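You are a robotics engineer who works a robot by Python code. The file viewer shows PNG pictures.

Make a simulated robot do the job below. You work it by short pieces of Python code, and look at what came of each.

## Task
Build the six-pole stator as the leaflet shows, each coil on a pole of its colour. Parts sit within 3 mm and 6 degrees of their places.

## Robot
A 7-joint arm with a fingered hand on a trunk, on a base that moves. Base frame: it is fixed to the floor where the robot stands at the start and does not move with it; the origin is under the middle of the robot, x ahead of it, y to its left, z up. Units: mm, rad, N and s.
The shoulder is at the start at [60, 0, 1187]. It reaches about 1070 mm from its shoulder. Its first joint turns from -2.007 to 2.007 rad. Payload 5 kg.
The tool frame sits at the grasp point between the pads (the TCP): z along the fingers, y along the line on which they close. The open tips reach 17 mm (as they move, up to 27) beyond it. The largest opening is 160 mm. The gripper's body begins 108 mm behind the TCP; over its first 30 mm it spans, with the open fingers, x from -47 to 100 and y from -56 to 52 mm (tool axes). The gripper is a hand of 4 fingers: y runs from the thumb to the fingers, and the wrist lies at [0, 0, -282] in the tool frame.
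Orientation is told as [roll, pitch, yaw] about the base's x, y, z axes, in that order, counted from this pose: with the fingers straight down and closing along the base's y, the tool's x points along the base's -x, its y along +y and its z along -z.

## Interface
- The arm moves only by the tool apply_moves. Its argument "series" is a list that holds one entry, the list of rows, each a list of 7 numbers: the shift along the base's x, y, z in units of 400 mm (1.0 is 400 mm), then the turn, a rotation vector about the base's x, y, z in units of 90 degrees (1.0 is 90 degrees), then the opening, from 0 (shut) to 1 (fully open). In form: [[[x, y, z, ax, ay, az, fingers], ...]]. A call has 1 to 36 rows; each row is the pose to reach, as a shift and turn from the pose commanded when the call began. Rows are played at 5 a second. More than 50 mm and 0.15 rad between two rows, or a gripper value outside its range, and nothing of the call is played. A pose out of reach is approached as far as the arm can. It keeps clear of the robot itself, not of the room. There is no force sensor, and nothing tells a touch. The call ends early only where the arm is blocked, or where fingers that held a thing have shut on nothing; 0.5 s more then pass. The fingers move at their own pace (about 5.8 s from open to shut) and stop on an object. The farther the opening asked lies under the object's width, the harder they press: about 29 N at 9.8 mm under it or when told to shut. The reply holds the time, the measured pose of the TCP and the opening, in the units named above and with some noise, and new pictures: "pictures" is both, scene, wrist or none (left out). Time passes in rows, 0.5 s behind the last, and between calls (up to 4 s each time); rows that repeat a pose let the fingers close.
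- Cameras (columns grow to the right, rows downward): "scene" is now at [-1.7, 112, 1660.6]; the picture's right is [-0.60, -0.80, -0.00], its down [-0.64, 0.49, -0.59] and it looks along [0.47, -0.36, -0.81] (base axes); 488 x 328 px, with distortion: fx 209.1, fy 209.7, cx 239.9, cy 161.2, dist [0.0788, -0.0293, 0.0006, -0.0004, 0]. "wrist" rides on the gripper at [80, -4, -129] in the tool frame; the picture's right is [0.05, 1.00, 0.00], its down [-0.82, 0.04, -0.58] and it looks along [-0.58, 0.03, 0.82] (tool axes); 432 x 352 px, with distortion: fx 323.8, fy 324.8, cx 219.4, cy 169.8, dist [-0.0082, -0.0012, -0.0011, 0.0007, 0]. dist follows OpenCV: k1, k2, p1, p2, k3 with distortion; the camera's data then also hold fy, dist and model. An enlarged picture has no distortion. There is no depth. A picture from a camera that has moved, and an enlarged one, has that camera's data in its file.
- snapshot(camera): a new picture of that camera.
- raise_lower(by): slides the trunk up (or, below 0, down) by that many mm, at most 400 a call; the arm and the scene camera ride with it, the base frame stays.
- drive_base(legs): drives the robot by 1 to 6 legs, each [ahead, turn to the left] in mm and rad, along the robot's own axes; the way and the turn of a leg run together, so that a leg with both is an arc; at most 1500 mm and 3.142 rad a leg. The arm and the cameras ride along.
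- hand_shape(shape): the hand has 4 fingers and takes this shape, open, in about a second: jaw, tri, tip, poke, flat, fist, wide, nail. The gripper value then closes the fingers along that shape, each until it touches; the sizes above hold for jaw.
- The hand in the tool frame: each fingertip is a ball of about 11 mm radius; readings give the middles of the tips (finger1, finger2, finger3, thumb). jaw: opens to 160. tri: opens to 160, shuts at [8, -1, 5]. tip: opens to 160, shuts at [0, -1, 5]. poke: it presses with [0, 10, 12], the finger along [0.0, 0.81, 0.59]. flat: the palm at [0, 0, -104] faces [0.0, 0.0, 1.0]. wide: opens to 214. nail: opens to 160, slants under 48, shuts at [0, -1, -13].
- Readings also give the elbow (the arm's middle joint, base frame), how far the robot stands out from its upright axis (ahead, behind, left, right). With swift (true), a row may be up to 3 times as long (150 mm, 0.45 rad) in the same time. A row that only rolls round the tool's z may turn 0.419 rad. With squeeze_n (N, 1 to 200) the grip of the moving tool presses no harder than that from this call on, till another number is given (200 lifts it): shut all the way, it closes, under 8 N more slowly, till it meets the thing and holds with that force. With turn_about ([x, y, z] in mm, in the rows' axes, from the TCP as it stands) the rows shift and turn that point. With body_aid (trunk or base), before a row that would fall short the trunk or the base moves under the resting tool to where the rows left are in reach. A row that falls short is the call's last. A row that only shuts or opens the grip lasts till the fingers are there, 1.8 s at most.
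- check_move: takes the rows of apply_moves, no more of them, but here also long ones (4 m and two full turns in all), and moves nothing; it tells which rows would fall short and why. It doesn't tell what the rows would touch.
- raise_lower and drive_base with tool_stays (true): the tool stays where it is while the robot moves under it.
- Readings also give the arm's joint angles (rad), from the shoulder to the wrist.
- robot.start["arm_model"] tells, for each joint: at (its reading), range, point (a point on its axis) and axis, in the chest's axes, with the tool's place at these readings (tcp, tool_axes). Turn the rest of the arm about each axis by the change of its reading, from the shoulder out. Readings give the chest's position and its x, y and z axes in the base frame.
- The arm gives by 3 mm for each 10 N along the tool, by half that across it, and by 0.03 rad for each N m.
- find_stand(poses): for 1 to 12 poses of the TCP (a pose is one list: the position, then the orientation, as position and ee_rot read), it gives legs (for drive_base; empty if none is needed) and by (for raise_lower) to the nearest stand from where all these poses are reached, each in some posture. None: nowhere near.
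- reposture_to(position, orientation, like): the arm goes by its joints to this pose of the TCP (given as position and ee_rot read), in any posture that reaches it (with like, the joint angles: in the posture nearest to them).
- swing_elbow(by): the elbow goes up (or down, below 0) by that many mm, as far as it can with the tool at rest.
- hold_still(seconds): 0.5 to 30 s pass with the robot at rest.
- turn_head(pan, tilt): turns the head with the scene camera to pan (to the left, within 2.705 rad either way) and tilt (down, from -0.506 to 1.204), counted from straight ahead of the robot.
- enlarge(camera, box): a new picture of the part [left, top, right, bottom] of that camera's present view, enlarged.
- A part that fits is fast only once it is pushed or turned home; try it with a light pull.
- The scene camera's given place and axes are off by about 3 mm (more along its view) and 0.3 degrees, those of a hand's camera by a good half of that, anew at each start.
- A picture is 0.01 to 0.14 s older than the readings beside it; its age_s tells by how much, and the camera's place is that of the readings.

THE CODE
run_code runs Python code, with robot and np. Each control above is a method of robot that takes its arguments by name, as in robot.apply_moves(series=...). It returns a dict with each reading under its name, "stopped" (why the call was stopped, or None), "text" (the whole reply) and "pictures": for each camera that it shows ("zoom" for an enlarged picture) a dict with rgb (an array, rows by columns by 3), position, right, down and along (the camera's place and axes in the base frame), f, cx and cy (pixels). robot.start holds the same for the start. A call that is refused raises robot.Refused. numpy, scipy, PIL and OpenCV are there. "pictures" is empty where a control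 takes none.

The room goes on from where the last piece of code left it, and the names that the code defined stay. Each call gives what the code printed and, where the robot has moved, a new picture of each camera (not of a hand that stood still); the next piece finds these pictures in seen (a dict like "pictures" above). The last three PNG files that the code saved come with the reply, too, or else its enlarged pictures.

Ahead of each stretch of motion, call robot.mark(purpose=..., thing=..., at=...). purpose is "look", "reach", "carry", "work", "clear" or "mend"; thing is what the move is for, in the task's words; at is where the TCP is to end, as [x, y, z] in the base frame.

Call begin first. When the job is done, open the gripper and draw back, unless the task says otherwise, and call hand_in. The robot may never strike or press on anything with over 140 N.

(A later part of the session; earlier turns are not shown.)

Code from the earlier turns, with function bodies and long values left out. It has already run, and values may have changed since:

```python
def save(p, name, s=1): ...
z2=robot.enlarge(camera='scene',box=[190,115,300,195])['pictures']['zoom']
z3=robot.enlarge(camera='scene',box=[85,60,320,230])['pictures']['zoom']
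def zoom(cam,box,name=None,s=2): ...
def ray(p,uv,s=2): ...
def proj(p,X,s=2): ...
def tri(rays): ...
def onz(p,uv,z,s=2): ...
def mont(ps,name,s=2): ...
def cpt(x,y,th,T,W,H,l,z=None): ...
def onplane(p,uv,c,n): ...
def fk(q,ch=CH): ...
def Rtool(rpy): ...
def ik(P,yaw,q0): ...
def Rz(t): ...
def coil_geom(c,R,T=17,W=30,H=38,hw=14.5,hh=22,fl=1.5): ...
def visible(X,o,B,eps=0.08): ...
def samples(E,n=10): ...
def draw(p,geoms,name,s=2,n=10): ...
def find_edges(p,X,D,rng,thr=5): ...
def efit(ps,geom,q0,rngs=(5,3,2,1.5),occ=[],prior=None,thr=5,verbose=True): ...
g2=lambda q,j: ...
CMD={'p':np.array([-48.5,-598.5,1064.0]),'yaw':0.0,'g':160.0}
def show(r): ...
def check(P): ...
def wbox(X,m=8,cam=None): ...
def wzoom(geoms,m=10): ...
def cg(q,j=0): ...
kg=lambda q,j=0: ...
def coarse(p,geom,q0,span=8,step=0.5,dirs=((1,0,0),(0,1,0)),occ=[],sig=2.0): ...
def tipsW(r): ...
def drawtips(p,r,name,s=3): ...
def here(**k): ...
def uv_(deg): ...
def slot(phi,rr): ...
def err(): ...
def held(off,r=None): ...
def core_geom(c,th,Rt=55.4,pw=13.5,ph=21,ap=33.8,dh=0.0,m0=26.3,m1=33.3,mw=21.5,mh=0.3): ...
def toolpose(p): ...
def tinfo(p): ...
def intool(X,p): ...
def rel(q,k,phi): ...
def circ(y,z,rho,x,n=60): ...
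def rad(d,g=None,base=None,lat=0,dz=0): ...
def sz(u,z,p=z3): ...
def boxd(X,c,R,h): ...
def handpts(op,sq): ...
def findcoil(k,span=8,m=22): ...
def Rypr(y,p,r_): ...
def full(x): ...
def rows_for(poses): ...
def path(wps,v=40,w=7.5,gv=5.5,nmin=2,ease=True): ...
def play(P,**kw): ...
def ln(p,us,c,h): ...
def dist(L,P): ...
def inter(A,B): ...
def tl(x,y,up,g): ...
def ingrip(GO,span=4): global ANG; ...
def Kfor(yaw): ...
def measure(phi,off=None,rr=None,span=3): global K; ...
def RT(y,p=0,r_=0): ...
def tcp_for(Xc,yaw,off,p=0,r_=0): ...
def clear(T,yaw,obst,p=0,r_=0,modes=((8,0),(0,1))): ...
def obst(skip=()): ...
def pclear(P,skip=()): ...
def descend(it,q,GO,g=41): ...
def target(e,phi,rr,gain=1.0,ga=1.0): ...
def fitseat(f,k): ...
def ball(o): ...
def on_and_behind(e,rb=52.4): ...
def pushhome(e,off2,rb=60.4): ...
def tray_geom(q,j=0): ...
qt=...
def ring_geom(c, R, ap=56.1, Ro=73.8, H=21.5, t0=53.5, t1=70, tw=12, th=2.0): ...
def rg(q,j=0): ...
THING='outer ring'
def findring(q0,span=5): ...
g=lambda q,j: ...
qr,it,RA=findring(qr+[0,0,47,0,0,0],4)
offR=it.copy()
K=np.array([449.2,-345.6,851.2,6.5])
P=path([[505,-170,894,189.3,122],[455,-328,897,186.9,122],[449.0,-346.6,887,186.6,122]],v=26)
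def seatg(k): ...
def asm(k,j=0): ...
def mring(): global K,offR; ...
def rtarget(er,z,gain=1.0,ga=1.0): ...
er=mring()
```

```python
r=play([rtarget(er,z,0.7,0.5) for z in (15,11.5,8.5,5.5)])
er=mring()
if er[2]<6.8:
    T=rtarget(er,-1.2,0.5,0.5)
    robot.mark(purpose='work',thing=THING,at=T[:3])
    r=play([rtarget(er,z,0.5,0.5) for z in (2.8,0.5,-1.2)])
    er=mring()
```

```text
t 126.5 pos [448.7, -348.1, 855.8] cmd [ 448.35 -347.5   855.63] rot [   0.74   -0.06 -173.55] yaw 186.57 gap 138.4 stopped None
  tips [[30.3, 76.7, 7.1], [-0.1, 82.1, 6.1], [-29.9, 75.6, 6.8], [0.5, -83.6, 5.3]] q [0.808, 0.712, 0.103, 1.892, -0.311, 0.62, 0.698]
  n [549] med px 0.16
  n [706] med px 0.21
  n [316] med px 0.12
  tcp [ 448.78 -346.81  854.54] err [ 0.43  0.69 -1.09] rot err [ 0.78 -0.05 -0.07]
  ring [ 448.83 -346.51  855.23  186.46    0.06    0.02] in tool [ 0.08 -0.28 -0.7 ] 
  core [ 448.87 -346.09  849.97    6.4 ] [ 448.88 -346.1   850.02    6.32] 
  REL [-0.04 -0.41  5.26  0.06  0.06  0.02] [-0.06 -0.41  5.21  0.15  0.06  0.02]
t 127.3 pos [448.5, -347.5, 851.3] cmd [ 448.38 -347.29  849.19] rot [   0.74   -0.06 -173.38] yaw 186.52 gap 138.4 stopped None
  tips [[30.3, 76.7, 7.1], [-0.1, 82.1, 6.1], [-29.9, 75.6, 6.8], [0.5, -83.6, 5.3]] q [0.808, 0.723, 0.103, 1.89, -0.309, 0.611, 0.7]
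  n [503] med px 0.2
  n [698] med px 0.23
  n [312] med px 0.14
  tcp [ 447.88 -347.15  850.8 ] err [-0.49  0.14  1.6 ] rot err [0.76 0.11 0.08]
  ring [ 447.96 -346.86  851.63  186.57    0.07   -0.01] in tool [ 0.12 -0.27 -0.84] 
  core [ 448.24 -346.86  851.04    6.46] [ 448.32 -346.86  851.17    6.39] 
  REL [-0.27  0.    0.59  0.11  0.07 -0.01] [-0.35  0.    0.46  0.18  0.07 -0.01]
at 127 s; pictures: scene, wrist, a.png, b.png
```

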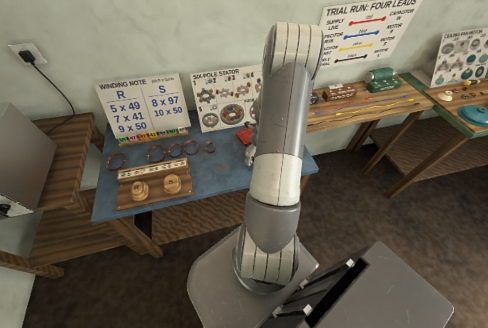

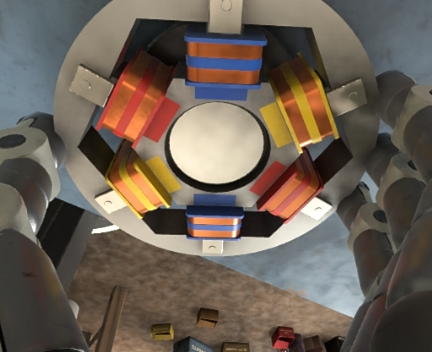

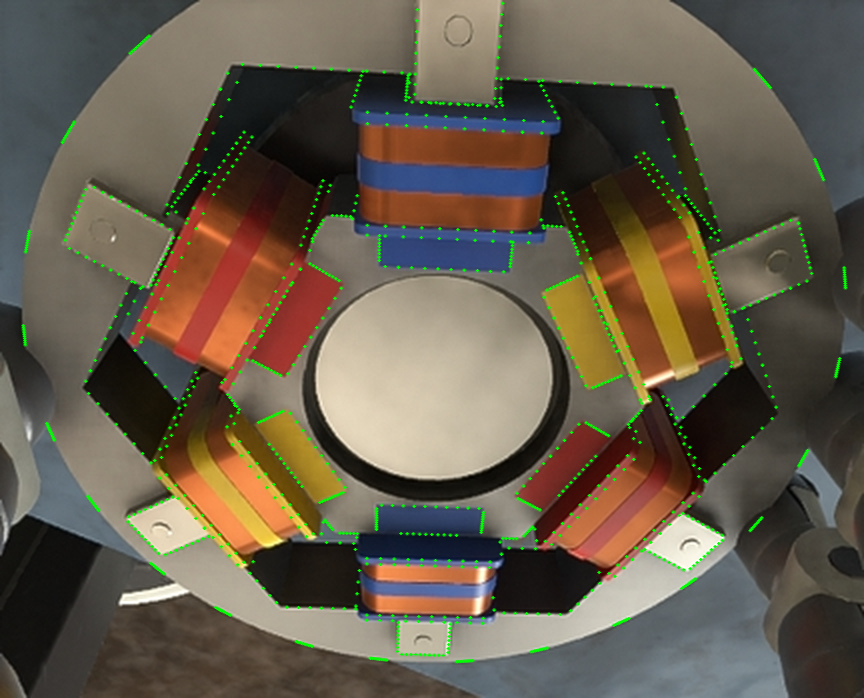

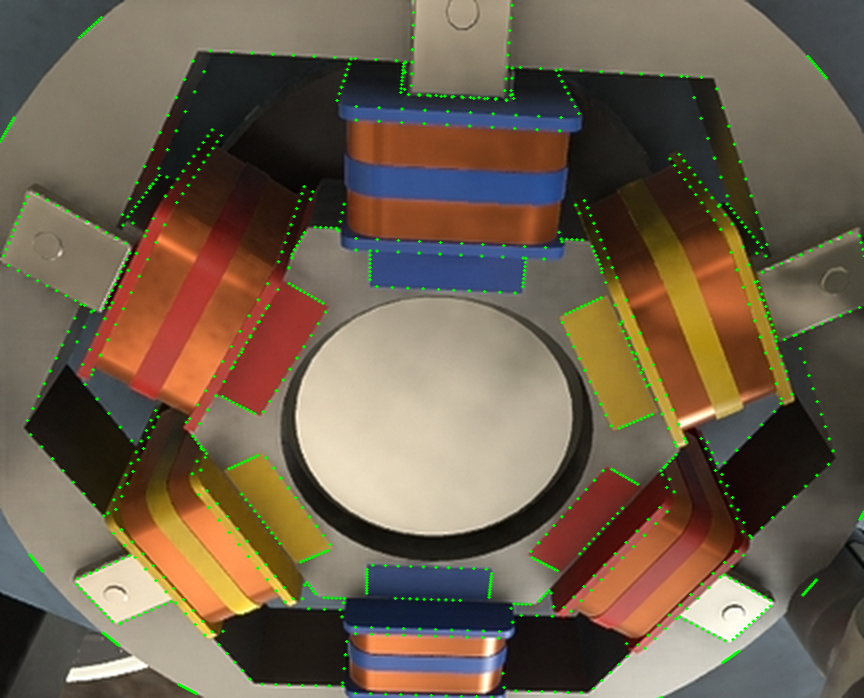

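```python
robot.mark(purpose='clear',thing=THING,at=[430,-347,975])
r=play([here(g=160)])
if r['finger_gap']>155:
    r=play(path([here(z=885),here(z=975,x=430)],v=22))
    q0=np.r_[K[:3]+[0,0,.5],6.5,0,0];a=wzoom([rg(q0)],10)
    q=efit([a],rg,coarse(a,rg,q0,span=4,occ=asm(K)[1]),rngs=(4,3,2,1.5),thr=3,occ=asm(K)[1]);ro=rg(q)[1]
    b=wzoom([kg(K)],8);k=efit([b],asm,coarse(b,asm,K,span=4,occ=ro),rngs=(4,3,2),occ=ro)
    k=efit([b],kg,k,rngs=(3,2,1.5),occ=ro+sum([g[1] for g in seatg(k)],[]))
    print('ring - core',q[:3]-k[:3],q[3]-k[3],q[4:],'core',k)
    for i in range(6):
        f=k[3]+60*i;z=k[2]-10.93;c=k[:3]+uv_(f)*42.8;a2=wzoom([cg([c[0],c[1],z,f])],10)
        qq=efit([a2],lambda q,j:cg([q[0],q[1],z,q[2]]),[c[0],c[1],f],rngs=(6,4,3),thr=3,occ=ro+kg(k)[1],verbose=False)
        print(round(f),rel(np.array([qq[0],qq[1],z,qq[2]]),k,f))
    save(a,'a.png',2)
```

```text
t 128.5 pos [448.6, -346.8, 849.3] cmd [ 448.38 -347.29  849.19] rot [   0.92   -0.06 -173.32] yaw 186.52 gap 159.9 stopped None
  tips [[29.3, 90.1, 6.6], [-0.2, 89.8, 5.7], [-30.0, 89.6, 7.3], [0.0, -93.0, 4.6]] q [0.805, 0.724, 0.099, 1.894, -0.309, 0.604, 0.705]
t 130.7 pos [429.9, -350.9, 976.6] cmd [ 430.   -347.29  975.  ] rot [   0.92   -0.06 -173.32] yaw 186.52 gap 159.9 stopped None
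  tips [[30.4, 90.6, 5.7], [-0.2, 89.8, 5.7], [-30.0, 89.6, 7.3], [0.0, -93.0, 4.6]] q [0.866, 0.459, 0.14, 1.925, -0.335, 0.876, 0.562]
  n [437] med px 0.07
  n [553] med px 0.17
  n [273] med px 0.09
ring - core [-0.28  0.02  1.1 ] 0.10128471588944787 [-0.15  0.12] core [ 448.15 -345.93  850.88    6.43]
6 [42.78 -0.5  -0.45 -0.04]
66 [42.8   0.36 -0.45 -0.03]
126 [42.89 -0.33 -0.45 -0.03]
186 [42.97  0.43 -0.45  0.01]
246 [42.96 -0.35 -0.45 -0.02]
306 [42.99  1.69 -0.45  0.12]
at 131 s; pictures: scene, wrist, a.png
```

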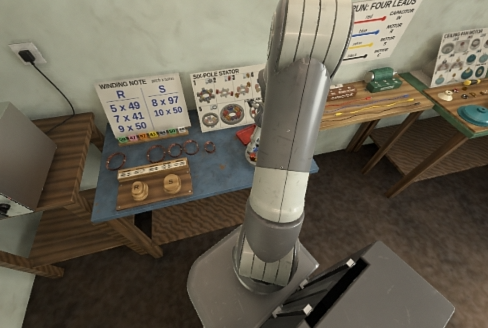

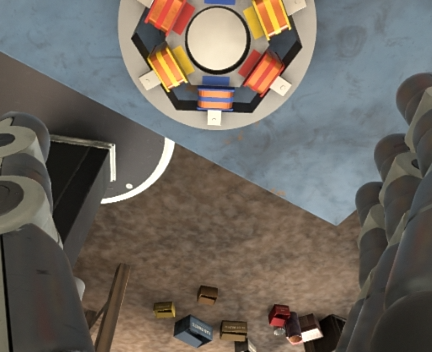

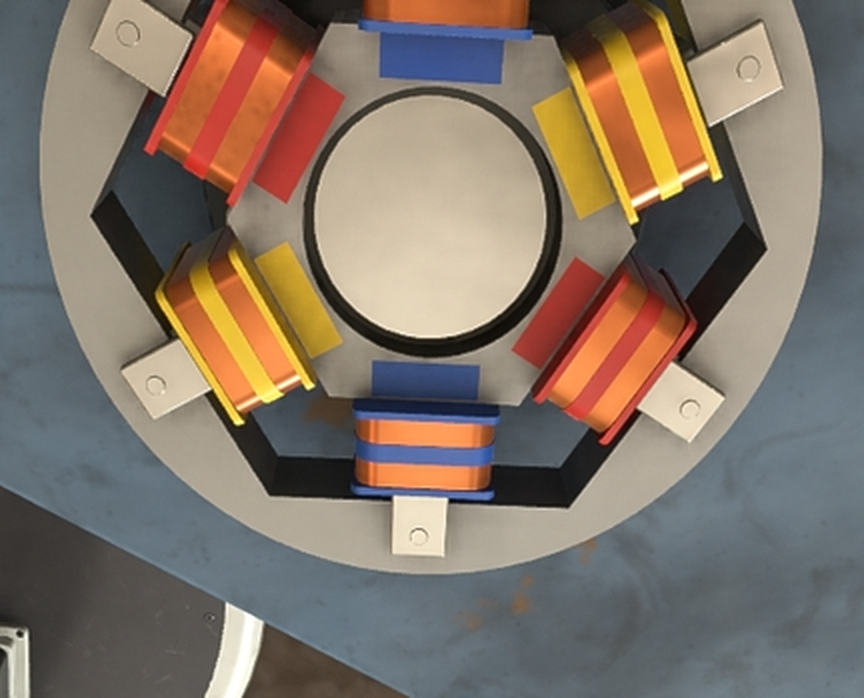

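```python
zf=zoom('scene',[85,60,320,230]);mont([z3,zf],'a.png')
_=zoom('wrist',[140,270,360,351],'b.png')
q00=efit([z2],lambda q,j:tray_geom([q[0],q[1],825,q[2],48.33,69.4]),[603,-397,-2],rngs=(5,3,2));print(q00,qt[[0,1,3]],np.hypot(*(q00[:2]-qt[:2])))
```

```text
n [38] med px 0.3
[ 605.8  -393.36   -3.54] [ 600.84 -409.27   -5.01] 16.668024943047286
at 131 s; pictures: a.png, b.png
```

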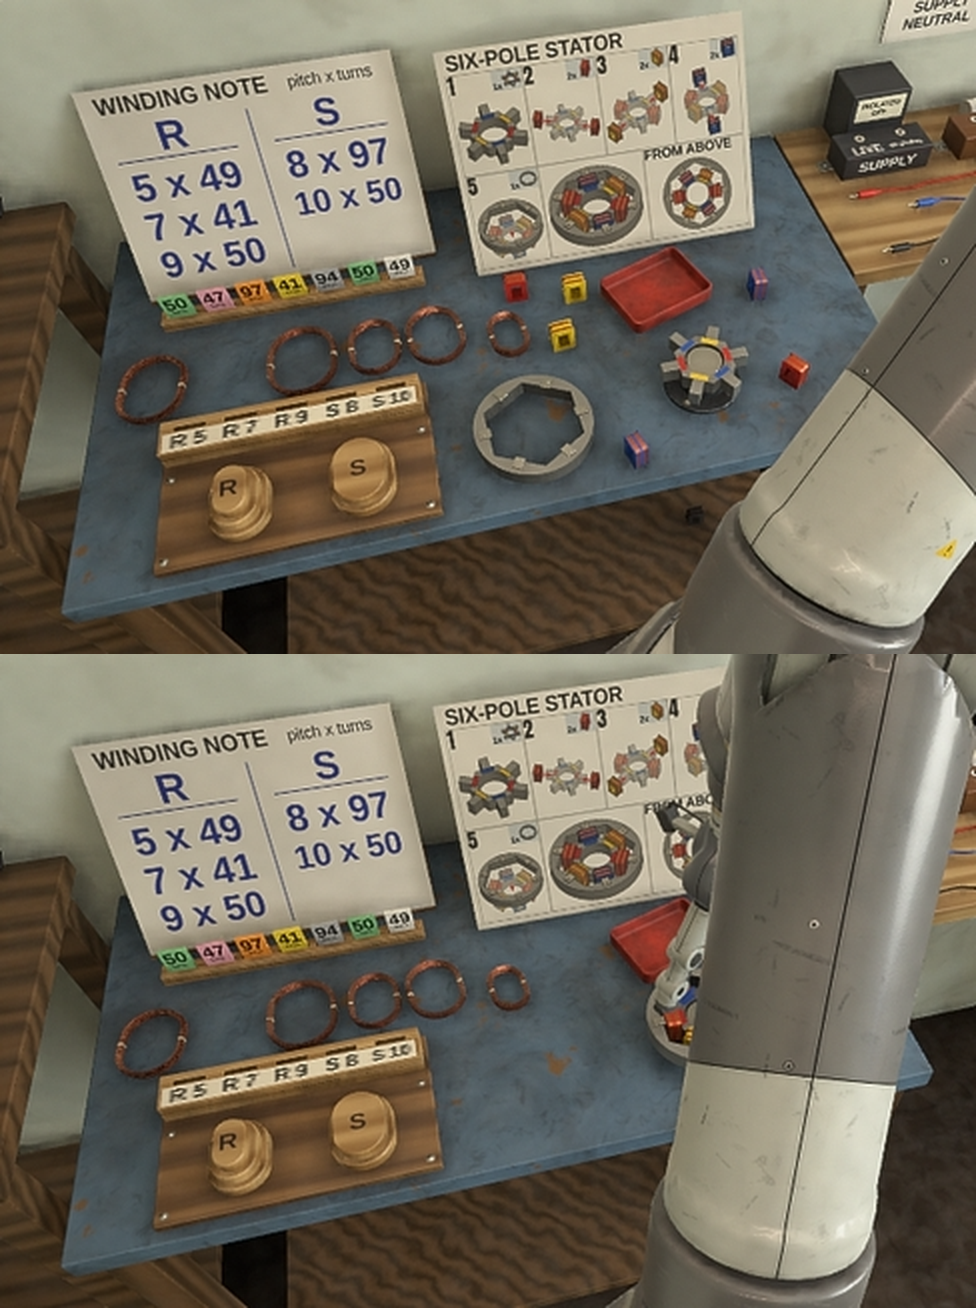

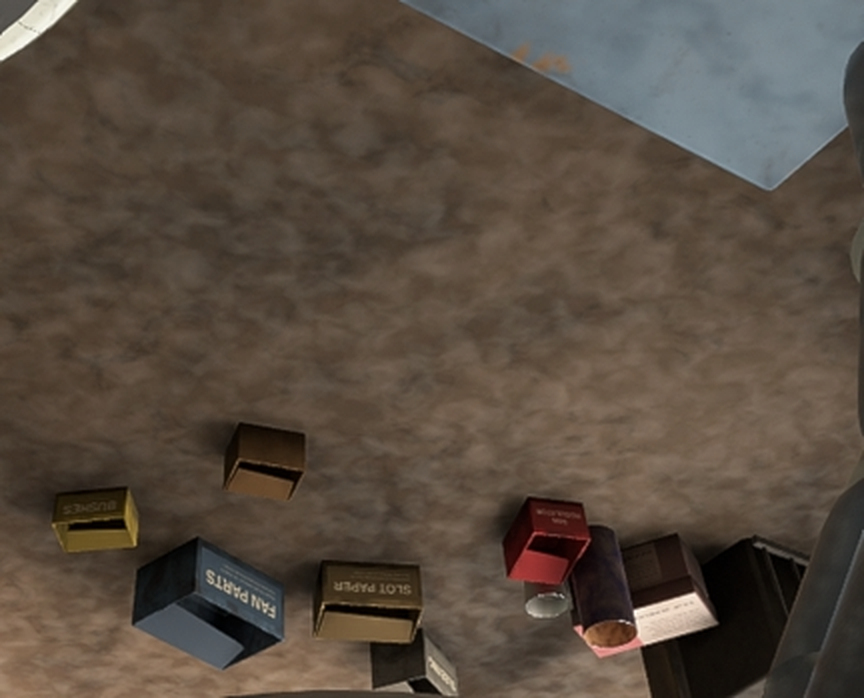

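Request:
hand_in()

```text
Handed in.
```

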